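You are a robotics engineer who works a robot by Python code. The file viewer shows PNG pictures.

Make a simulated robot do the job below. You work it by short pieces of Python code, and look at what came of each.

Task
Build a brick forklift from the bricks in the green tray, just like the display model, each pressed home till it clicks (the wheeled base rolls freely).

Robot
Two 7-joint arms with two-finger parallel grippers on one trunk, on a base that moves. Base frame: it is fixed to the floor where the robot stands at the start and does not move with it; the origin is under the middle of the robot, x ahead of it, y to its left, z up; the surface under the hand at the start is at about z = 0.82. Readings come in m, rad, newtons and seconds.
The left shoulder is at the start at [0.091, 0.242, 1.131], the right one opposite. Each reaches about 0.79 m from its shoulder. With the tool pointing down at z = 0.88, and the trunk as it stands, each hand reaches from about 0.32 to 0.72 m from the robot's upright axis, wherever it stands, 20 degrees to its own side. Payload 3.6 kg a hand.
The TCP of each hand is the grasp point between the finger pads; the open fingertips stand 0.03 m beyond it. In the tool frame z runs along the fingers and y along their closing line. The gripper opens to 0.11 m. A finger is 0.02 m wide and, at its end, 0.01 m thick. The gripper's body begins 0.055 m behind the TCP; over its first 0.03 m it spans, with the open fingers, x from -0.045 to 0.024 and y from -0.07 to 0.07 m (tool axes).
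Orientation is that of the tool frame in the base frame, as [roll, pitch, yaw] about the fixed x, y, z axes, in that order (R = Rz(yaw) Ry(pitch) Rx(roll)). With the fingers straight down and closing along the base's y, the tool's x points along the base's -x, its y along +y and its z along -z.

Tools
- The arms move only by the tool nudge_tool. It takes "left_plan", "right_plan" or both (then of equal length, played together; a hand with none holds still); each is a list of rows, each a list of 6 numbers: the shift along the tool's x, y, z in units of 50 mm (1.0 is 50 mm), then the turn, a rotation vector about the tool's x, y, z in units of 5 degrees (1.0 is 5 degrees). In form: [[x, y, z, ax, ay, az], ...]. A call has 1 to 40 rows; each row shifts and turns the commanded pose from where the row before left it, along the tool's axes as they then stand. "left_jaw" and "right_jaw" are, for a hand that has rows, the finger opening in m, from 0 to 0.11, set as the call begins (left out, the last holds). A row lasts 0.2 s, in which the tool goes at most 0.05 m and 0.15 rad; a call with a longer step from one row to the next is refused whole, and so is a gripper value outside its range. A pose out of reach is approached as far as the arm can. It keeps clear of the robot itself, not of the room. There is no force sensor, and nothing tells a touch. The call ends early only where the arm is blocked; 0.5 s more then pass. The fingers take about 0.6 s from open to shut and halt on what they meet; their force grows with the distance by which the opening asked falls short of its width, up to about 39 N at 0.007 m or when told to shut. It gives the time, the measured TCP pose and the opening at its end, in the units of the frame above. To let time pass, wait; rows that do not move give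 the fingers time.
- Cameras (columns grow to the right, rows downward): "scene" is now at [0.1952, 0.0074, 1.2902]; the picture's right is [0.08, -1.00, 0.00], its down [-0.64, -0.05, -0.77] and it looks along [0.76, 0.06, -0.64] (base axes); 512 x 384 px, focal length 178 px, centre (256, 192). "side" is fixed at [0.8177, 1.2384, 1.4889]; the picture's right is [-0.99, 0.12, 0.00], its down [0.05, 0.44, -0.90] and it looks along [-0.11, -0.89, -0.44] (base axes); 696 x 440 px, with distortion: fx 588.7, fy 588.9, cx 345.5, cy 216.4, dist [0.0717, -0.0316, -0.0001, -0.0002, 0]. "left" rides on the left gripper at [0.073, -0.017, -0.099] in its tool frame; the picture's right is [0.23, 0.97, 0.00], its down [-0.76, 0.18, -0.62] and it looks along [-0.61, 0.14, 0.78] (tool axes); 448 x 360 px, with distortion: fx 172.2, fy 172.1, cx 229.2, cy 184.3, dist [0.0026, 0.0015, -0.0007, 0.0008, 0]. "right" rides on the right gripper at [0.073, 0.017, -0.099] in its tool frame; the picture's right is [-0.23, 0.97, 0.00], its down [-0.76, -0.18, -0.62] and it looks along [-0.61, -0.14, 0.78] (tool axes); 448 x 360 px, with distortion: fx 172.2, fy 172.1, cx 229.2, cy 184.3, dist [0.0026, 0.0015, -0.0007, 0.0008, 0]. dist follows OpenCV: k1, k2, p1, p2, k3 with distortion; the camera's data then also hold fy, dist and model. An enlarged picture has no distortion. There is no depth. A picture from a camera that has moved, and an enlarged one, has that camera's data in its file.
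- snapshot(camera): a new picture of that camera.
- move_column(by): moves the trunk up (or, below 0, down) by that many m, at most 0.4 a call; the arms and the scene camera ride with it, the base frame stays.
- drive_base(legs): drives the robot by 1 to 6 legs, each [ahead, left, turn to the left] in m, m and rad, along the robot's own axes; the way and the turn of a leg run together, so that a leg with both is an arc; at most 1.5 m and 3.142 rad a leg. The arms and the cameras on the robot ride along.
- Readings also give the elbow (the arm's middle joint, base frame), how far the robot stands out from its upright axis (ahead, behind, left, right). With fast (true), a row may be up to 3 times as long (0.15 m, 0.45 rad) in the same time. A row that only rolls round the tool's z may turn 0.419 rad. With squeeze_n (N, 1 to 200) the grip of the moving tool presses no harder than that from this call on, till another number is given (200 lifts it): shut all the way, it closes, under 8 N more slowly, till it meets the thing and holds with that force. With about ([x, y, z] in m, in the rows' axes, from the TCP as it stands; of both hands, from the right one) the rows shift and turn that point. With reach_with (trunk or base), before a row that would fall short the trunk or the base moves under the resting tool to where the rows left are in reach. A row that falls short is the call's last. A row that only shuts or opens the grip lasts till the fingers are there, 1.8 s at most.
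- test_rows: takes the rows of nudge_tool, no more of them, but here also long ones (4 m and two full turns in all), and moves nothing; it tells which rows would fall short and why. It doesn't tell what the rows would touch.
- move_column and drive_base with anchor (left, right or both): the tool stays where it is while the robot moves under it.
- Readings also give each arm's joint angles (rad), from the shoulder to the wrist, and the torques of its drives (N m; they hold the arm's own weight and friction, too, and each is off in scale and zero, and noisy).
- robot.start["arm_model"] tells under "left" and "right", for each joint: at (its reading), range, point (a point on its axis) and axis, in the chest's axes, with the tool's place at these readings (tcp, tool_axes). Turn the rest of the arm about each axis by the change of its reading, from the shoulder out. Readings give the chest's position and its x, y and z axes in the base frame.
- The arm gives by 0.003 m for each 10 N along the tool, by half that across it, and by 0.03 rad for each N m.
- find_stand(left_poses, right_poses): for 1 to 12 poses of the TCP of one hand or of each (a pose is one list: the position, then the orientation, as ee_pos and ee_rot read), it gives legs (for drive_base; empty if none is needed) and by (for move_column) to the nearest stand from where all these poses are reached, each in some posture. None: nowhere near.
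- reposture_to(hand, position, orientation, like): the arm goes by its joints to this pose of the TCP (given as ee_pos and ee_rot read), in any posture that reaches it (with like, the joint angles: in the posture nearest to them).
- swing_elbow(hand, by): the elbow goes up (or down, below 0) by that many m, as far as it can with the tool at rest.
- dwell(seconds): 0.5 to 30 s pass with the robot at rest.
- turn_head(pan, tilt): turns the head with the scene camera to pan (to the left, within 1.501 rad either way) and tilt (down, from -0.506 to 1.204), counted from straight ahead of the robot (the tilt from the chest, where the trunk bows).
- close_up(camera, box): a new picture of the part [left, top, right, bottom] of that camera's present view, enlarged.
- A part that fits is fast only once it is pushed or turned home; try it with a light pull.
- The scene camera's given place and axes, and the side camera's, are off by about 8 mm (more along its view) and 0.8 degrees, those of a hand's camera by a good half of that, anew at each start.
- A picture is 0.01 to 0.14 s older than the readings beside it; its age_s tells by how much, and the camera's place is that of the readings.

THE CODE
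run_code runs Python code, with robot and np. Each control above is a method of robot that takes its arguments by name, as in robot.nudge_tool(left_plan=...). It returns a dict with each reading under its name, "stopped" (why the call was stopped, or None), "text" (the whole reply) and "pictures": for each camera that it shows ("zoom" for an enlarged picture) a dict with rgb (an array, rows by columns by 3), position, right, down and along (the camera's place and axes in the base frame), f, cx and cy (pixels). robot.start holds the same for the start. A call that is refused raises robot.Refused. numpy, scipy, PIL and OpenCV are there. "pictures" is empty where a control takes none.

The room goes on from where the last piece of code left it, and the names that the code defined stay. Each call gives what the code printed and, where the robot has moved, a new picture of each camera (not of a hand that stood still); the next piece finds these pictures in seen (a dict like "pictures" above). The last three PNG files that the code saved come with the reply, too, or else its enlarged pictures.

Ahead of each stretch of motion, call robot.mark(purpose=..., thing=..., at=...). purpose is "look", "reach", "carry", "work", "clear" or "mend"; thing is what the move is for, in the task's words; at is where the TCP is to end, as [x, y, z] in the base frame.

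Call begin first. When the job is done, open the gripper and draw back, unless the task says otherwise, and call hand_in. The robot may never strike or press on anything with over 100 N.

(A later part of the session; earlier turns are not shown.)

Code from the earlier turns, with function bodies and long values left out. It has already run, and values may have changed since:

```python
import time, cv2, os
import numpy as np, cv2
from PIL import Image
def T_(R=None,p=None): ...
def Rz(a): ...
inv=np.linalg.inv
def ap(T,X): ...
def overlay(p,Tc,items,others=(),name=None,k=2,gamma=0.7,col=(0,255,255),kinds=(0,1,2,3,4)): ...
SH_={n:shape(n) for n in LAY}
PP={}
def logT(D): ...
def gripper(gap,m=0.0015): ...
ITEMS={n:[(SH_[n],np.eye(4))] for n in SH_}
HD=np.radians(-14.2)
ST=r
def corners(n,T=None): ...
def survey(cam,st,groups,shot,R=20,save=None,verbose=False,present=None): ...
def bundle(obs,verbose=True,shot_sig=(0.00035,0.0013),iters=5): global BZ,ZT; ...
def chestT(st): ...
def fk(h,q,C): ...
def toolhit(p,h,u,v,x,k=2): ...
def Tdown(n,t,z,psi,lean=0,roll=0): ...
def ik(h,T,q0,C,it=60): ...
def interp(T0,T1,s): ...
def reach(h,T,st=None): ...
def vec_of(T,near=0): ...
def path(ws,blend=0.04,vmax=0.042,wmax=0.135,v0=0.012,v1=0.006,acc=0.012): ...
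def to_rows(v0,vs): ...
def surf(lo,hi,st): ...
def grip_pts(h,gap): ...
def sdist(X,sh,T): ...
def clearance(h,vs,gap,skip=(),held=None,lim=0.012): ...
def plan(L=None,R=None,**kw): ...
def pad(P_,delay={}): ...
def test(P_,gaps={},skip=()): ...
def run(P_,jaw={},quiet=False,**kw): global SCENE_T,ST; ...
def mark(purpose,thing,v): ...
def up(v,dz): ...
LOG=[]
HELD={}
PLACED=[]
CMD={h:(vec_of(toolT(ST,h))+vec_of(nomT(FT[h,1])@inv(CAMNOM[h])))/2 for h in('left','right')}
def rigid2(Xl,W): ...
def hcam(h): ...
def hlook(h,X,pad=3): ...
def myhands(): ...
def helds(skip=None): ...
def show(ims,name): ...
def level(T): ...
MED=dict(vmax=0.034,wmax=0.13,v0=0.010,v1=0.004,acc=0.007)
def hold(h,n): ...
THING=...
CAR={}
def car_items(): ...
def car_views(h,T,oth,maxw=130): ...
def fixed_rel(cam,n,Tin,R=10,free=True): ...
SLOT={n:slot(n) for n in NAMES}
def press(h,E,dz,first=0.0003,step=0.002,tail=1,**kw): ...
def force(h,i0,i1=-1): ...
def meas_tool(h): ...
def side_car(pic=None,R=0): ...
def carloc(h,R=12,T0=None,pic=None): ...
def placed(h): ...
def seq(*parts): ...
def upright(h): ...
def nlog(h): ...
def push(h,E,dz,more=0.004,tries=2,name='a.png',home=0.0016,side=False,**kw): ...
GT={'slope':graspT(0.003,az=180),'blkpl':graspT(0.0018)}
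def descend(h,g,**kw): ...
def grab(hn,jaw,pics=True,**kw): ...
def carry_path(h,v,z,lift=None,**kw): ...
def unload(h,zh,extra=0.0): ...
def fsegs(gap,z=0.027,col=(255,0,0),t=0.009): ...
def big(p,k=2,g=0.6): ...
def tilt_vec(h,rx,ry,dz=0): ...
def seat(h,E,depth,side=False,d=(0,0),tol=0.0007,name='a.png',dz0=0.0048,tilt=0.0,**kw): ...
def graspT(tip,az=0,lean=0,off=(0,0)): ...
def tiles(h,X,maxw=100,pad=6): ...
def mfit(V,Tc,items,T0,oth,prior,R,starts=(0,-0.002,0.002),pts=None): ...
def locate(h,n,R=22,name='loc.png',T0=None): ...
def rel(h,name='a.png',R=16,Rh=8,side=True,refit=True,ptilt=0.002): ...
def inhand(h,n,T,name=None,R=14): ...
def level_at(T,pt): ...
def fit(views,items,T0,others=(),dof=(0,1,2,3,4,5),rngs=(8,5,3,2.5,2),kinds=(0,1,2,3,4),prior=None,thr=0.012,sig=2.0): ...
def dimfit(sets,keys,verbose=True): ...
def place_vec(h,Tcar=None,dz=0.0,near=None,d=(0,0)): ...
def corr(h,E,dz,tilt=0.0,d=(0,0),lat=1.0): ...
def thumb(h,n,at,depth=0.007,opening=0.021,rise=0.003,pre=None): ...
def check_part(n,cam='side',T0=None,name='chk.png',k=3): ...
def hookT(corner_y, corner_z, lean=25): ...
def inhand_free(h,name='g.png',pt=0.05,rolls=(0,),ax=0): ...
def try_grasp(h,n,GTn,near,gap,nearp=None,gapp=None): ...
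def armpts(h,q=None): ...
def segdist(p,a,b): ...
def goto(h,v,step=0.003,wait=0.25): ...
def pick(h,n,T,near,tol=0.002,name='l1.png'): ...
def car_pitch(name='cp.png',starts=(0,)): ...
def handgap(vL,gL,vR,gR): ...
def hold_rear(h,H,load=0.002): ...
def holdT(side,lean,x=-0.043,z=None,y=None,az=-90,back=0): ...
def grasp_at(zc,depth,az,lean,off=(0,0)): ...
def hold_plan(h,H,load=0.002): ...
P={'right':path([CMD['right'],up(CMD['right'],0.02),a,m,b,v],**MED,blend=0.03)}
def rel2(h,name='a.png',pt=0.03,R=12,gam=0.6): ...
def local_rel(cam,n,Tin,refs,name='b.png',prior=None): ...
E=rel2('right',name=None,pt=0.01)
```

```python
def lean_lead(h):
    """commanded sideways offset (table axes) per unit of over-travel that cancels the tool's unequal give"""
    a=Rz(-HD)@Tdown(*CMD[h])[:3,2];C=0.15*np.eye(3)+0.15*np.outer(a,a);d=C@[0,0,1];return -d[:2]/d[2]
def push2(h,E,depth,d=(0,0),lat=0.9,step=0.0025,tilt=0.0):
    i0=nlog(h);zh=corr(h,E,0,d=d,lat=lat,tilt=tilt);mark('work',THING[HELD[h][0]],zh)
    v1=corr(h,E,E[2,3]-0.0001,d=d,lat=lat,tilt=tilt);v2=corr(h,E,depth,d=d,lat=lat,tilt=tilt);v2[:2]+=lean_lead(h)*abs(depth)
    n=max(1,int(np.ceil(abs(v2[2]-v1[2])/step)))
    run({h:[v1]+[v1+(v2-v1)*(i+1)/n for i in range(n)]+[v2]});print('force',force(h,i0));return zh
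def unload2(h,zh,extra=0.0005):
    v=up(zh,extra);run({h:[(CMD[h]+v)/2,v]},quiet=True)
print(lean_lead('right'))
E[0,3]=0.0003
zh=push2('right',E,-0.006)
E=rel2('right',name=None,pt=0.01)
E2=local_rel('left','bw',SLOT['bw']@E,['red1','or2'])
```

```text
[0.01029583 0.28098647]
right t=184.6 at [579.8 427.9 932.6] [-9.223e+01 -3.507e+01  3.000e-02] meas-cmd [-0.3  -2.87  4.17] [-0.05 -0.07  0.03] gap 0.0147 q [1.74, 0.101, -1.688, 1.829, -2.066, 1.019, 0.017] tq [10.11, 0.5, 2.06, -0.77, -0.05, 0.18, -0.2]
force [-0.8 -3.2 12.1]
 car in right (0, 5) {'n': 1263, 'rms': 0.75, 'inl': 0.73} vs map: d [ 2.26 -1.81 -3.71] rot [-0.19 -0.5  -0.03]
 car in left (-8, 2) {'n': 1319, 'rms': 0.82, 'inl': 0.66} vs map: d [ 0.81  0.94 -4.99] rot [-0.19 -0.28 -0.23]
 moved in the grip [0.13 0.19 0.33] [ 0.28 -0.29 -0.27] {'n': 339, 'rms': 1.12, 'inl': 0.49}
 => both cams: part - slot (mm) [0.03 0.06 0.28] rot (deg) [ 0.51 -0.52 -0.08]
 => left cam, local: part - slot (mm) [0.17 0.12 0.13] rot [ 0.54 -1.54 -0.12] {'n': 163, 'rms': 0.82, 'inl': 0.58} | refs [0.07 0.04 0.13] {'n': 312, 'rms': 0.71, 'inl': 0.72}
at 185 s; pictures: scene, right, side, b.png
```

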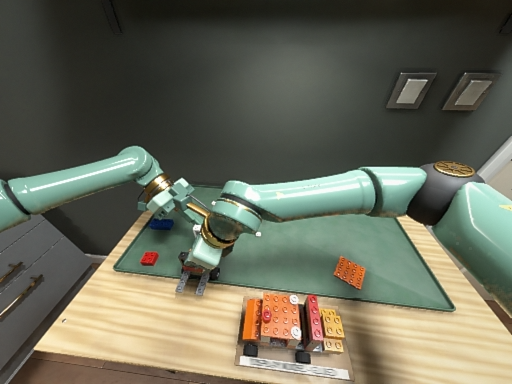

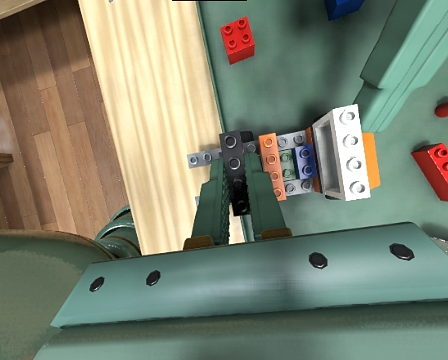

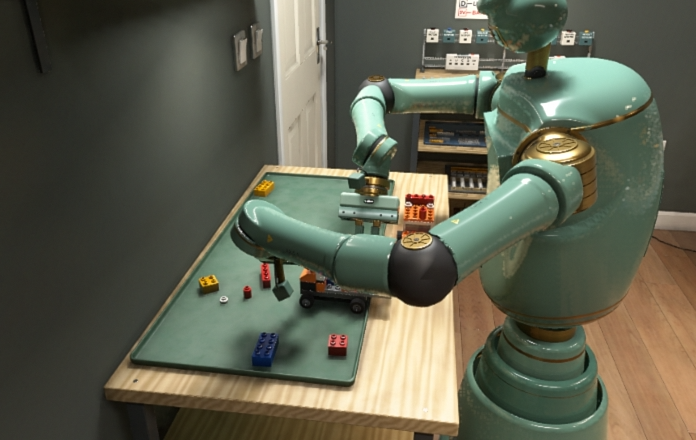

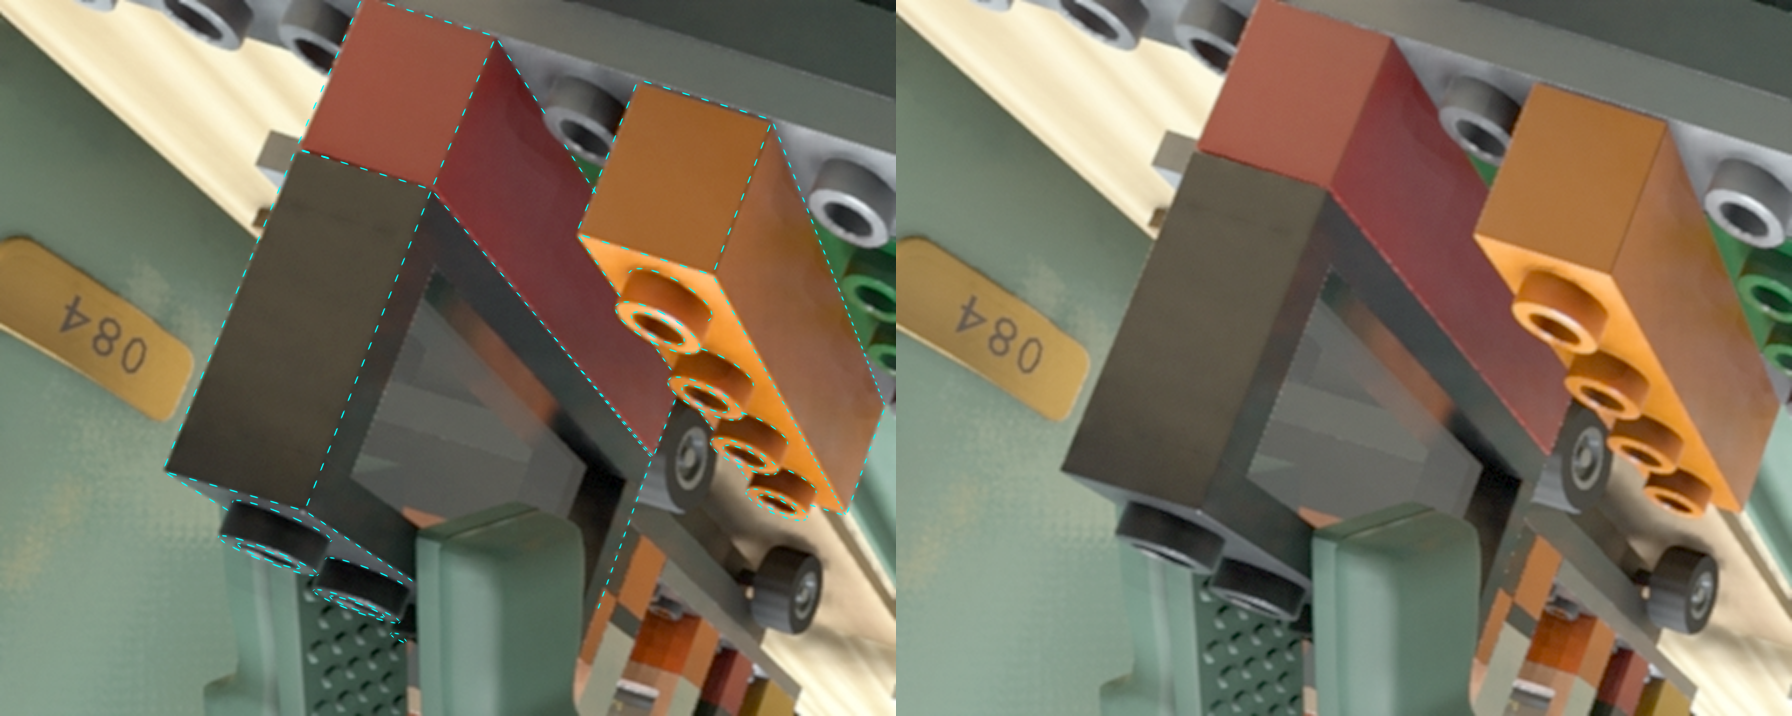

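```python
def seam_pic(cam,pts,pad=2,g=0.5): 
    p=hlook(cam,ap(CAR[cam],np.array(pts)),pad);return big(p,2,g),p
a1,p1=seam_pic('left',[[0.048,-0.032,0.0256],[0.064,-0.032,0.0256],[0.048,0.032,0.0256]])
a2,p2=seam_pic('left',[[0.048,-0.032,0.0064],[0.064,-0.032,0.064],[0.064,-0.032,0.0064],[0.048,-0.032,0.064]])
Image.fromarray(np.hstack([a1,a2])).save('b.png')
c=cv2.resize(a1[60:420,150:600],None,fx=3,fy=3,interpolation=cv2.INTER_CUBIC);Image.fromarray(c).save('c.png')
```

```text
at 185 s; pictures: b.png, c.png
```

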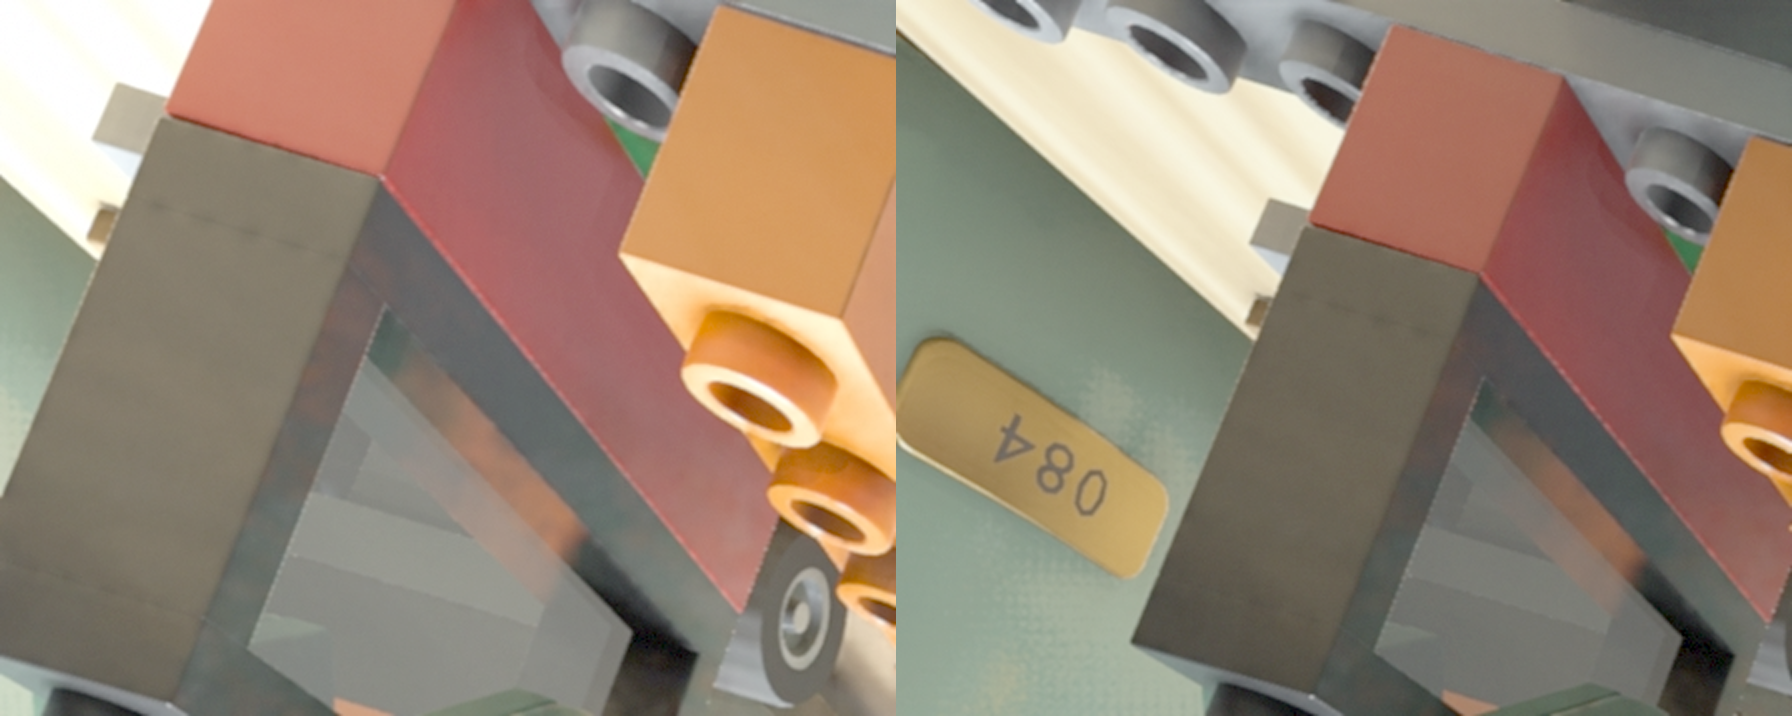

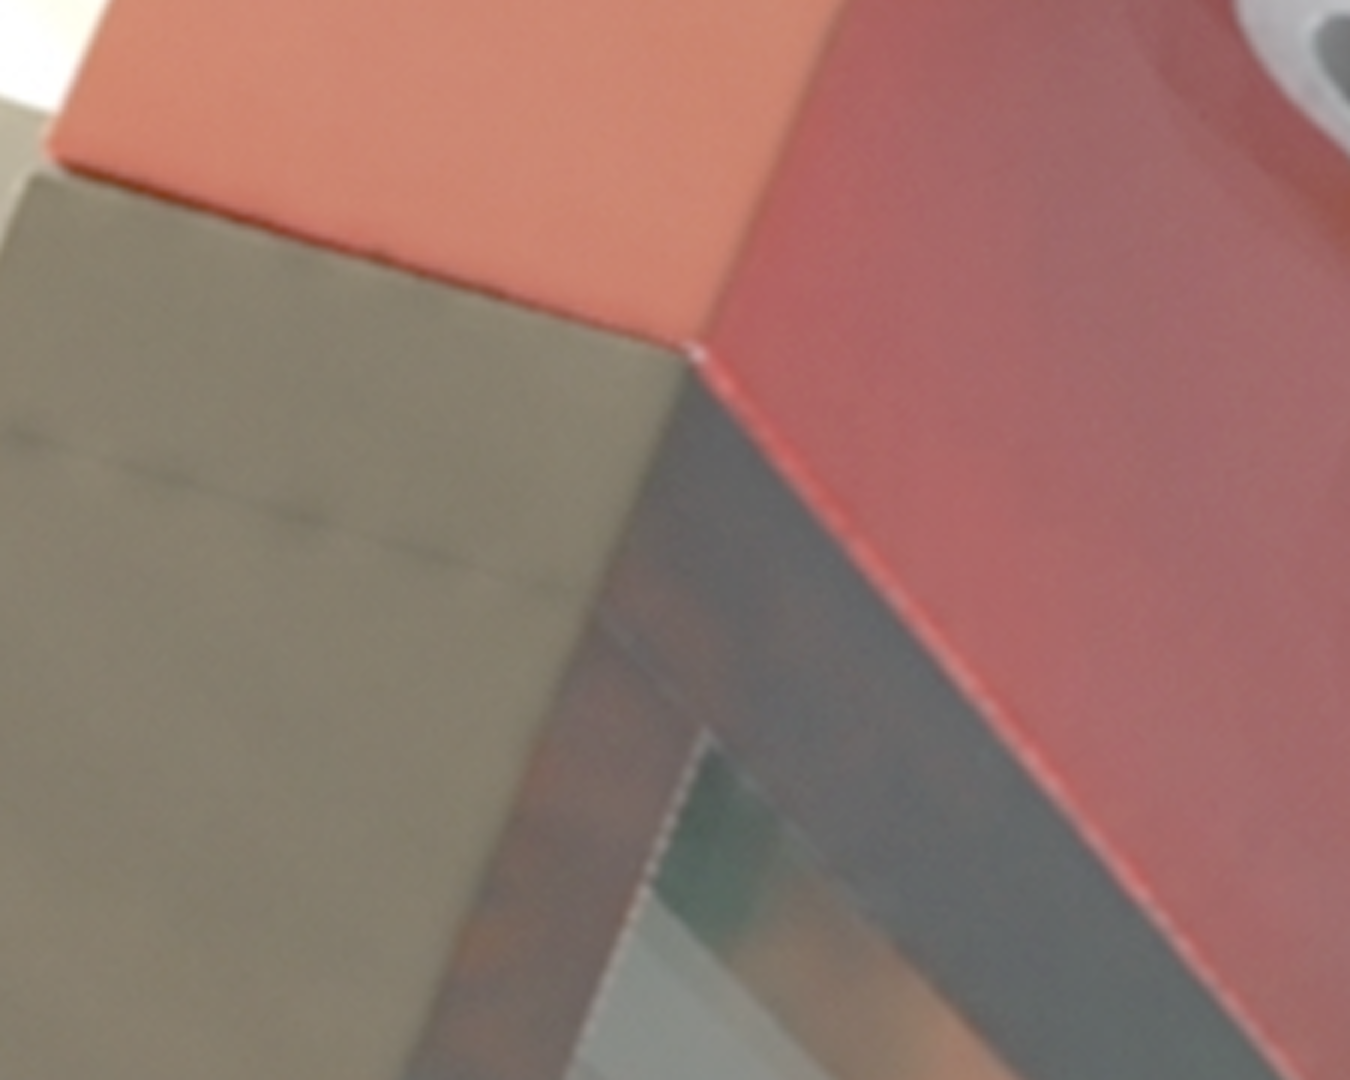

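```python
v=tilt_vec('right',0,1.6,-0.001);print(v-CMD['right'])
run({'right':[(CMD['right']+v)/2,v,v]});time.sleep(0.2)
E=rel2('right',name=None,pt=0.01)
E2=local_rel('left','bw',SLOT['bw']@E,['red1','or2'],name=None)
a1,p1=seam_pic('left',[[0.048,-0.032,0.0256],[0.064,-0.032,0.0256],[0.048,0.032,0.0256]])
c=cv2.resize(a1[60:660,130:830],None,fx=2,fy=2,interpolation=cv2.INTER_CUBIC);Image.fromarray(c).save('c.png')
```

```text
[-1.38214774e-03  5.58190802e-05 -9.98173425e-04  1.11994020e+00
  1.92813537e-02 -1.95289856e+00]
right t=185.3 at [580.7 427.9 932.3] [-91.32 -35.18  -1.7 ] meas-cmd [ 1.91 -2.92  4.87] [-0.25 -0.2   0.26] gap 0.0147 q [1.744, 0.101, -1.695, 1.847, -2.105, 1.018, 0.045] tq [9.99, 0.35, 1.13, -0.72, -0.03, 0.46, -0.22]
 car in right (-7, 1) {'n': 1247, 'rms': 0.72, 'inl': 0.75} vs map: d [ 2.28 -1.7  -4.28] rot [ 0.01 -0.32 -0.03]
 car in left (-8, 2) {'n': 1319, 'rms': 0.82, 'inl': 0.67} vs map: d [ 0.84  0.94 -5.  ] rot [-0.2  -0.3  -0.26]
 moved in the grip [0.1  0.04 0.08] [ 0.07 -0.27 -0.07] {'n': 336, 'rms': 1.14, 'inl': 0.5}
 => both cams: part - slot (mm) [0.03 0.1  0.11] rot (deg) [ 0.38  0.62 -0.15]
 => left cam, local: part - slot (mm) [ 0.13  0.17 -0.05] rot [ 0.39 -0.31 -0.2 ] {'n': 160, 'rms': 0.88, 'inl': 0.54} | refs [0.08 0.03 0.1 ] {'n': 315, 'rms': 0.73, 'inl': 0.73}
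at 185 s; pictures: scene, side, c.png
```

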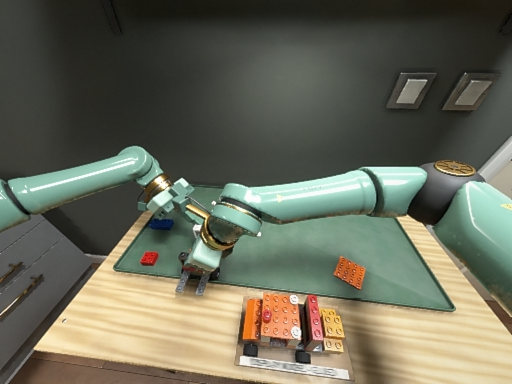

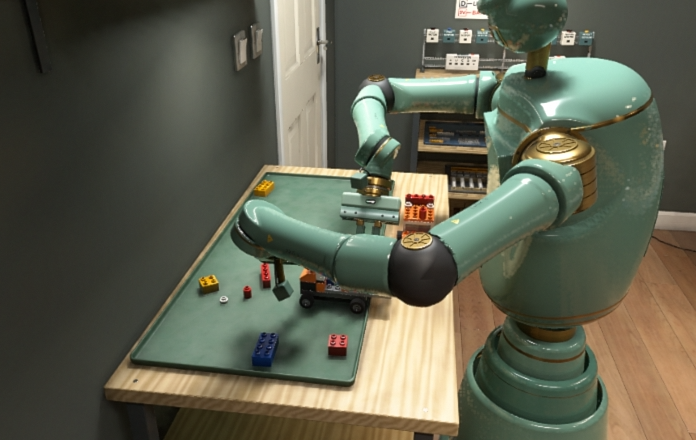

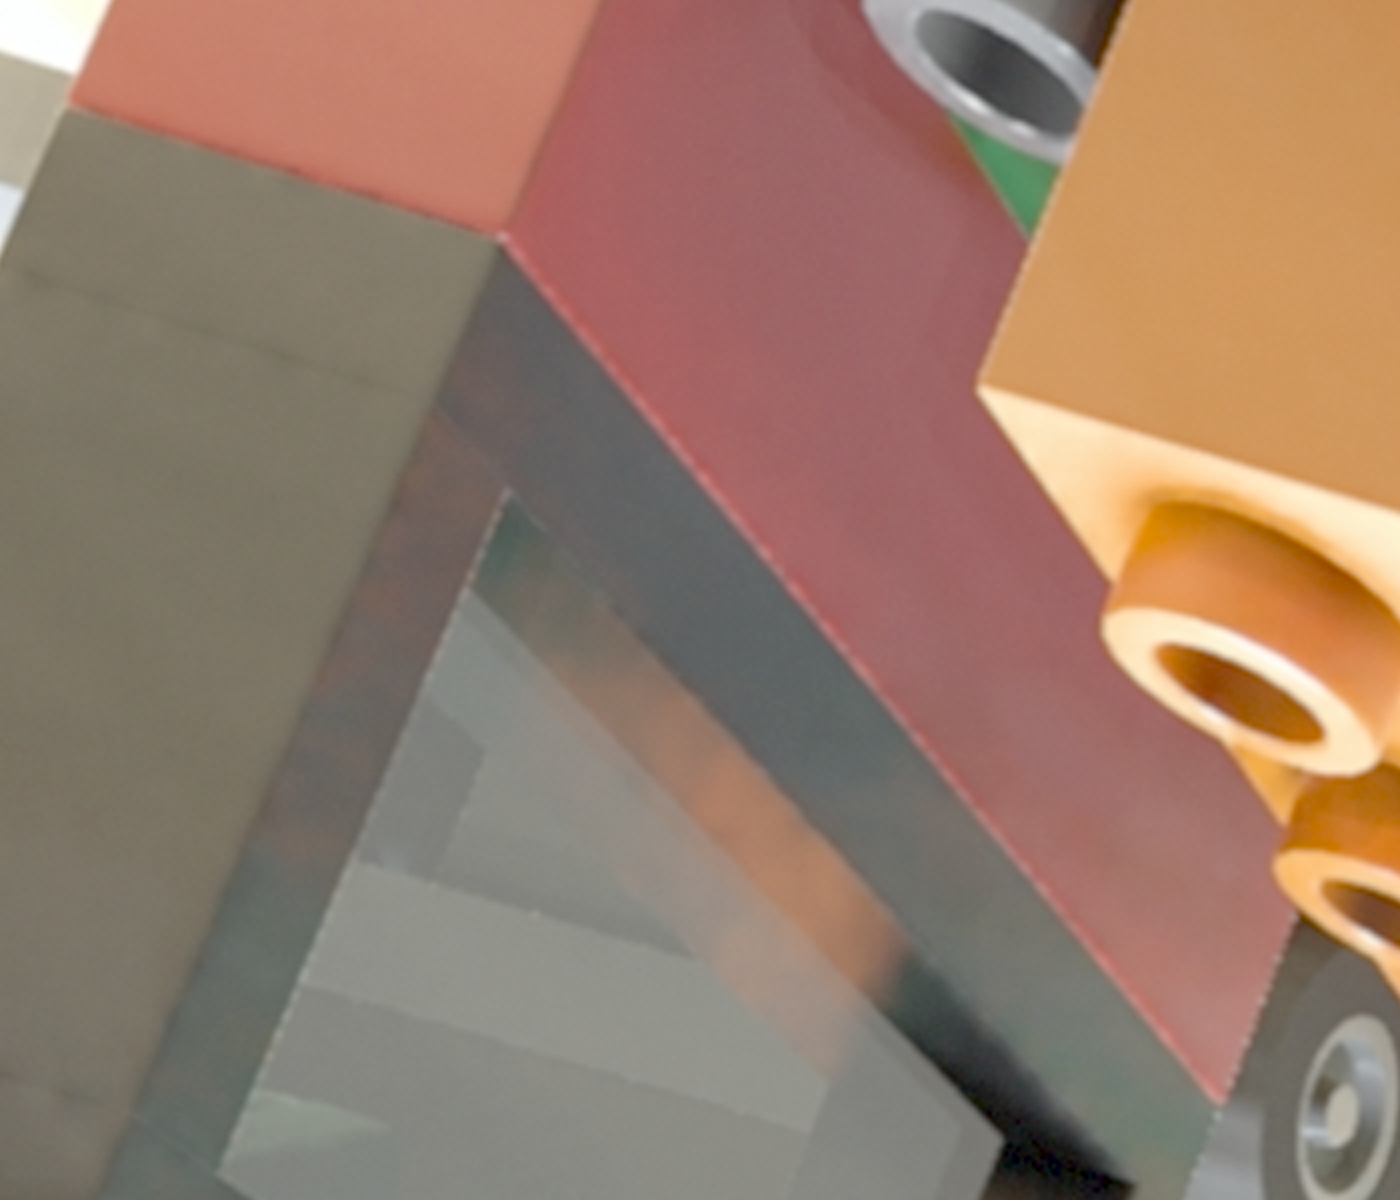

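```python
def relax(h,free,extra=0.0003):
    m=[l for l in LOG if l[0]==h][-1][2];v=CMD[h].copy();v[:3]=m[:3]-np.array(free)/1000;v[2]+=extra
    run({h:[(CMD[h]+v)/2,v]},quiet=True)
relax('right',(0.6,-0.9,-0.8));placed('right')
def qtest(h,ws):
    vs=path([CMD[h]]+ws,vmax=0.3,wmax=0.9,v0=0.3,v1=0.3,acc=1,blend=0.001);print(len(vs),robot.test_rows(**{h+'_plan':to_rows(CMD[h],vs)})['text'])
for lean in (16,20):
    Gb=grasp_at(0.0125,0.005,0,lean);g=vec_of(PP['yel24']@Gb,0);pv=vec_of(PP['base']@SLOT['yel24']@Gb,0)
    qtest('right',[up(CMD['right'],0.05),up(g,0.08),g,up(g,0.08),up(pv,0.07),up(pv,-0.008)])
for az,lean,nr in ((0,15,0),(180,-15,-170)):
    Gb=grasp_at(0.0125,0.005,az,lean);g=vec_of(PP['red2']@Gb,nr);pv=vec_of(PP['base']@SLOT['red2']@Gb,nr)
    qtest('right',[up(CMD['right'],0.05),up(g,0.08),g,up(g,0.12),up(pv,0.03),up(pv,-0.008)])
    print(handgap(CMD['left'],0,g,0.076),handgap(CMD['left'],0,up(g,0.032),0.076),handgap(CMD['left'],0,up(g,0.08),0.076),handgap(CMD['left'],0,pv,0.076))
```

```text
5 every row is in reach
5 every row is in reach
5 every row is in reach
(35, 'body', 'body') (35, 'body', 'body') (43, 'body', 'finger') (60, 'body', 'finger')
4 every row is in reach
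(35, 'body', 'body') (35, 'body', 'body') (43, 'body', 'finger') (60, 'body', 'finger')
at 186 s; pictures: scene, side
```

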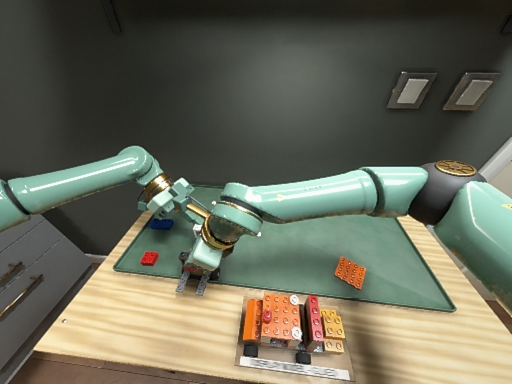

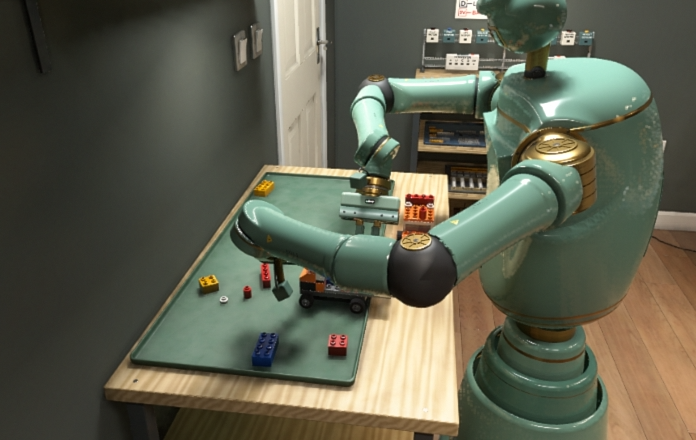

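```python
GT['red2']=grasp_at(0.0125,0.005,0,13);gR=vec_of(PP['red2']@GT['red2'],0);hR=gR+[-0.003,-0.001,0.032,0,0,0]
v0=CMD['right'].copy()
P={'right':[v0]+path([v0,v0+[0,-0.001,0.003,0,0,0],v0+[0,-0.02,0.04,0,0,0],np.array([0.67,0.335,0.98,-45,-12,0]),np.array([0.775,0.365,0.955,12,11,0]),hR],**MED,blend=0.025)}
ok=test(P,{'right':0.076});c=clearance('right',P['right'],0.076,lim=0.03);hg=[handgap(CMD['left'],0,b_,0.076)[0] for b_ in P['right']];print(c,hg)
if ok and min(x[0] for x in c.values())>8 and min(hg)>25:
    mark('reach',THING['red2'],gR)
    run(P,{'right':0.076});time.sleep(0.3)
    Tb=locate('right','red2',name='l1.png')
    carloc('left');local_rel('left','bw',SLOT['bw'],['red1','or2'])
```

```text
rows 22 every row is in reach
 clear right {}
{'base': (19.7, 'finger', 0.0), 'ww2': (25.7, 'finger', 19.5), 'red2': (18.2, 'finger', 21.0)} [43, 46, 55, 59, 58, 59, 62, 67, 72, 74, 74, 71, 68, 68, 67, 64, 62, 59, 53, 42, 37, 35]
right t=191.5 at [784.  387.9 891.5] [18.53 12.89  0.09] meas-cmd [ 1.66 -1.89 -0.07] [-0.04 -0.11  0.09] gap 0.0763 q [1.834, -0.278, -1.99, 0.801, -1.756, 1.351, -2.751] tq [16.79, 1.42, 3.62, -2.18, -0.11, -0.26, -0.07]
right red2 shift (0, -9) {'n': 233, 'rms': 0.64, 'inl': 0.77} d(n,t,z) [-2.55  0.52  0.38] rot [-0.    0.01 -0.15] | finger tip in its frame [-0.34  1.3  38.76]
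 car in left (-4, -2) {'n': 1838, 'rms': 0.86, 'inl': 0.63} vs map: d [ 0.72  1.02 -5.1 ] rot [-0.31 -0.23 -0.17]
 => left cam, local: part - slot (mm) [ 0.43  0.08 -0.23] rot [-0.   -0.85 -0.07] {'n': 248, 'rms': 1.15, 'inl': 0.54} | refs [0.09 0.02 0.15] {'n': 312, 'rms': 0.68, 'inl': 0.78}
at 192 s; pictures: scene, right, side, l1.png, b.png
```

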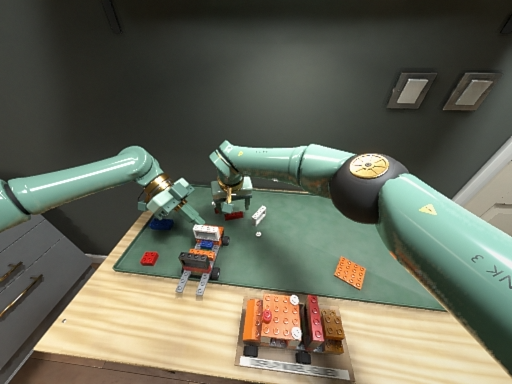

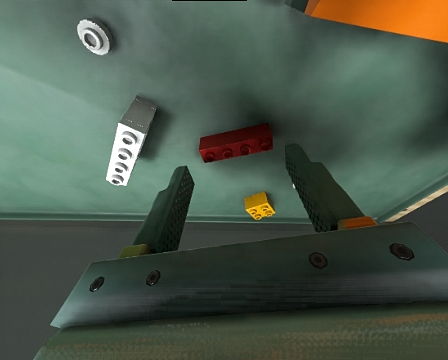

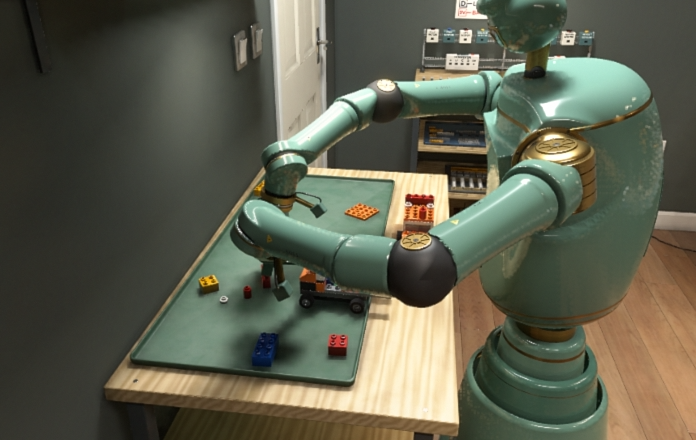

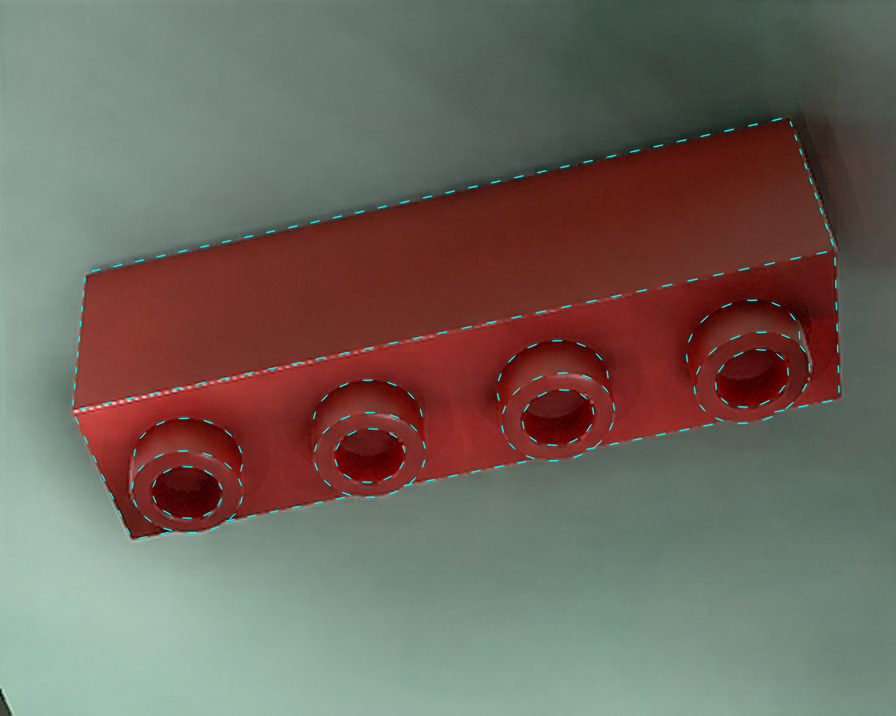

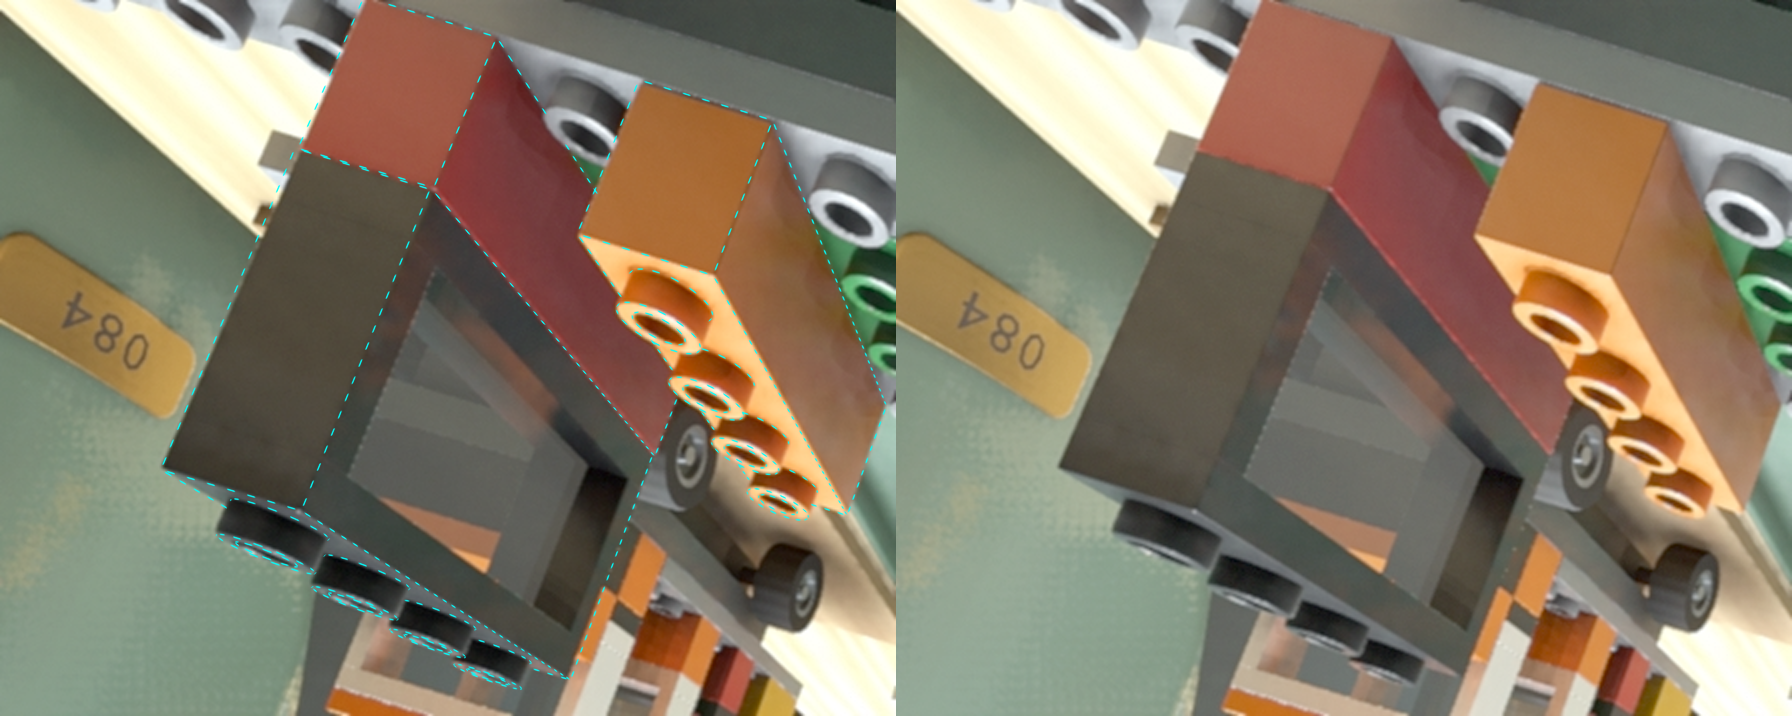

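```python
print(clearance('right',[vec_of(level(Tb)@GT['red2'],0)],0.076,lim=0.03))
r=pick('right','red2',Tb,0)
if r is True:
    upright('right');v=place_vec('right',dz=0.010,near=0);print(v)
    v0=CMD['right'];a=v0+[0,-0.015,0.09,0,0,0];m=np.array([0.67,0.35,0.99,8,13,0]);b=v.copy();b[2]=0.99;b[1]-=0.02
    P={'right':path([v0,up(v0,0.03),a,m,b,v],**MED,blend=0.025)}
    ok=test(P);print(clearance('right',P['right'],0.0626,held=HELD['right'],lim=0.025),[handgap(CMD['left'],0,b_,0.063)[0] for b_ in P['right']])
```

```text
{'tray': (5.4, 'finger', 0.0), 'ww2': (20.5, 'finger', 0.0), 'redr': (24.4, 'finger', 0.0), 'red2': (4.9, 'finger', 0.0), 'base': (16.3, 'camera', 0.0)}
right t=192.6 at [784.3 390.9 859.5] [18.47 12.89  0.09] meas-cmd [ 1.47 -0.36 -0.45] [ 0.05 -0.11  0.09] gap 0.0763 q [1.761, -0.307, -2.011, 0.738, -1.77, 1.307, -2.751] tq [16.69, 0.68, 3.34, -2.06, -0.13, -0.24, -0.06]
right red2 shift (-5, 2) {'n': 214, 'rms': 0.61, 'inl': 0.76} d(n,t,z) [ 0.22 -0.94  0.29] rot [0.   0.   0.01] | finger tip in its frame [-1.33 -0.96  6.85]
tool vs wanted [-0.02  0.96  0.3 ]
right t=193.7 at [784.  390.6 859.4] [18.53 12.83  0.09] meas-cmd [ 1.26 -0.73 -0.55] [ 0.11 -0.17  0.09] gap 0.0628 q [1.761, -0.305, -2.011, 0.742, -1.77, 1.307, -2.751] tq [16.96, 0.57, 3.25, -2.09, -0.09, -0.15, -0.08]
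in hand right red2 (5, 3) {'n': 183, 'rms': 0.68, 'inl': 0.73} p(mm)=[ 2.32 -0.26 35.  ] rpy=[179.96  12.98  -0.26] tip above its foot 6.4
[ 5.76204797e-01  4.39609863e-01  9.64864769e-01 -2.53977177e+00
  1.30000000e+01 -2.78298535e-15]
rows 14 every row is in reach
 clear right {'base': (6.6, 'held', 13.0)}
{'tray': (18.1, 'finger', 0.0), 'base': (6.6, 'held', 13.0)} [33, 35, 40, 54, 59, 59, 68, 71, 64, 66, 63, 61, 59, 59]
at 194 s; pictures: scene, right, side, l1.png, g_right.png
```

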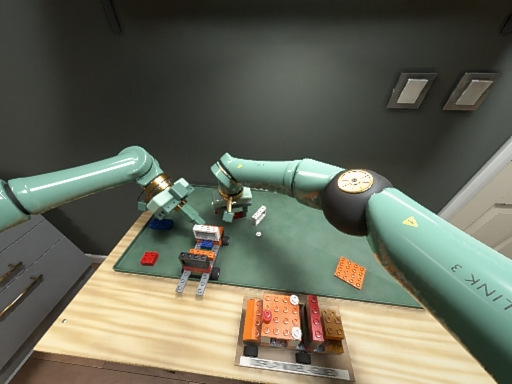

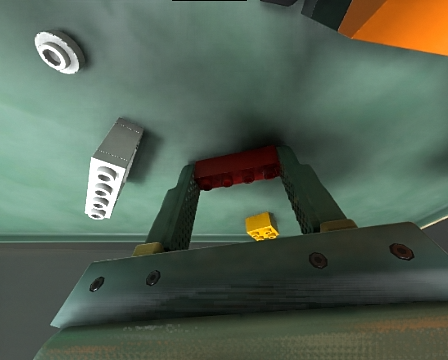

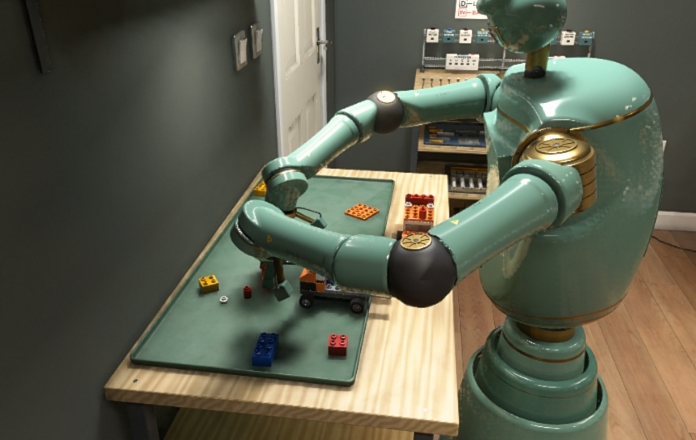

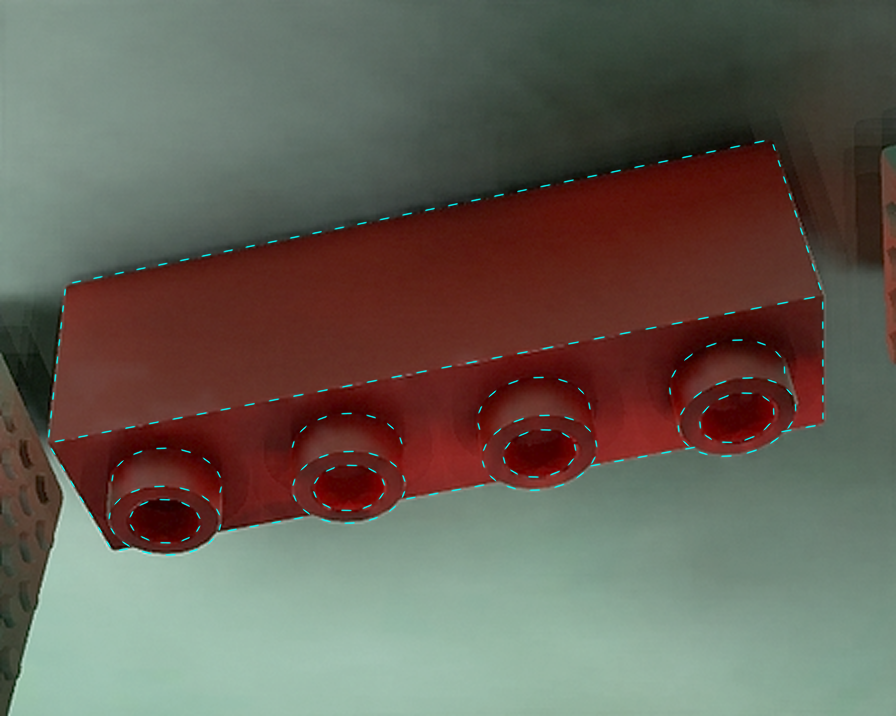

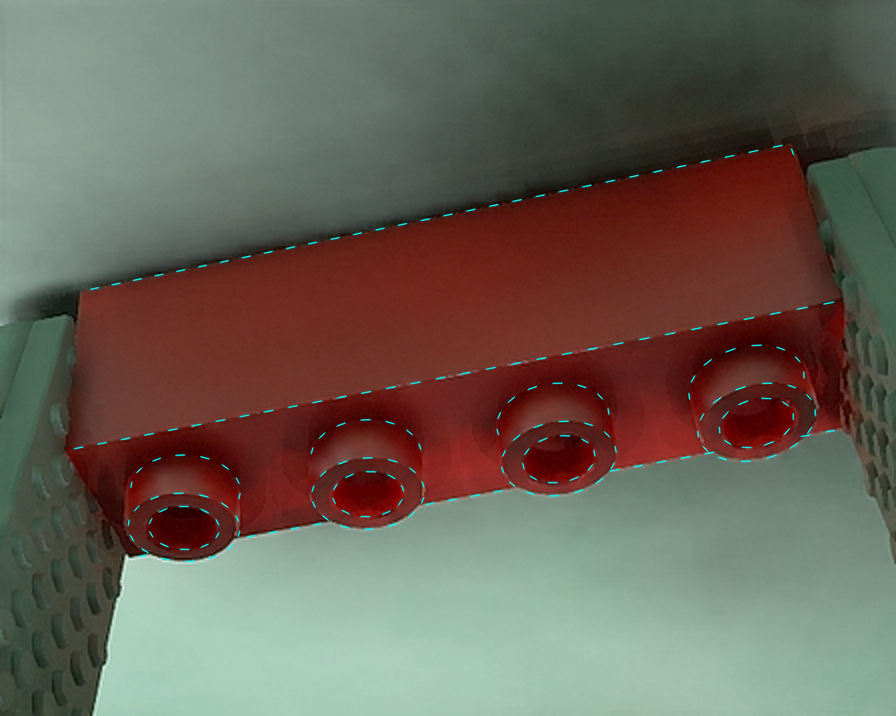

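```python
mark('carry',THING['red2'],place_vec('right',near=0))
run(P);time.sleep(0.3)
E=rel2('right',pt=0.005)
E2=local_rel('left','red2',SLOT['red2']@E,['bw'])
```

```text
right t=196.9 at [575.3 438.  964. ] [-2.68 12.95  0.09] meas-cmd [-0.87 -1.59 -0.86] [-0.14 -0.05  0.09] gap 0.0628 q [2.168, -0.34, -1.847, 1.494, -1.81, 1.513, -1.737] tq [11.67, 5.58, 5.09, -2.73, -0.23, -0.08, -0.02]
 car in right (-4, 4) {'n': 903, 'rms': 0.6, 'inl': 0.79} vs map: d [ 2.52 -0.63  2.09] rot [-0.27  0.11  0.09]
 car in left (-4, -3) {'n': 1844, 'rms': 0.84, 'inl': 0.65} vs map: d [ 0.73  0.96 -5.04] rot [-0.36 -0.28 -0.19]
 moved in the grip [ 1.19 -0.11  1.09] [ 0.01  0.17 -0.04] {'n': 319, 'rms': 0.65, 'inl': 0.82}
 => both cams: part - slot (mm) [-1.47  0.09  9.1 ] rot (deg) [ 0.28  0.06 -0.14]
 => left cam, local: part - slot (mm) [-2.24  0.11  9.11] rot [ 0.31 -0.25 -0.14] {'n': 130, 'rms': 0.6, 'inl': 0.89} | refs [0.28 0.11 0.1 ] {'n': 231, 'rms': 1.18, 'inl': 0.45}
at 197 s; pictures: scene, right, side, a.png, b.png
```

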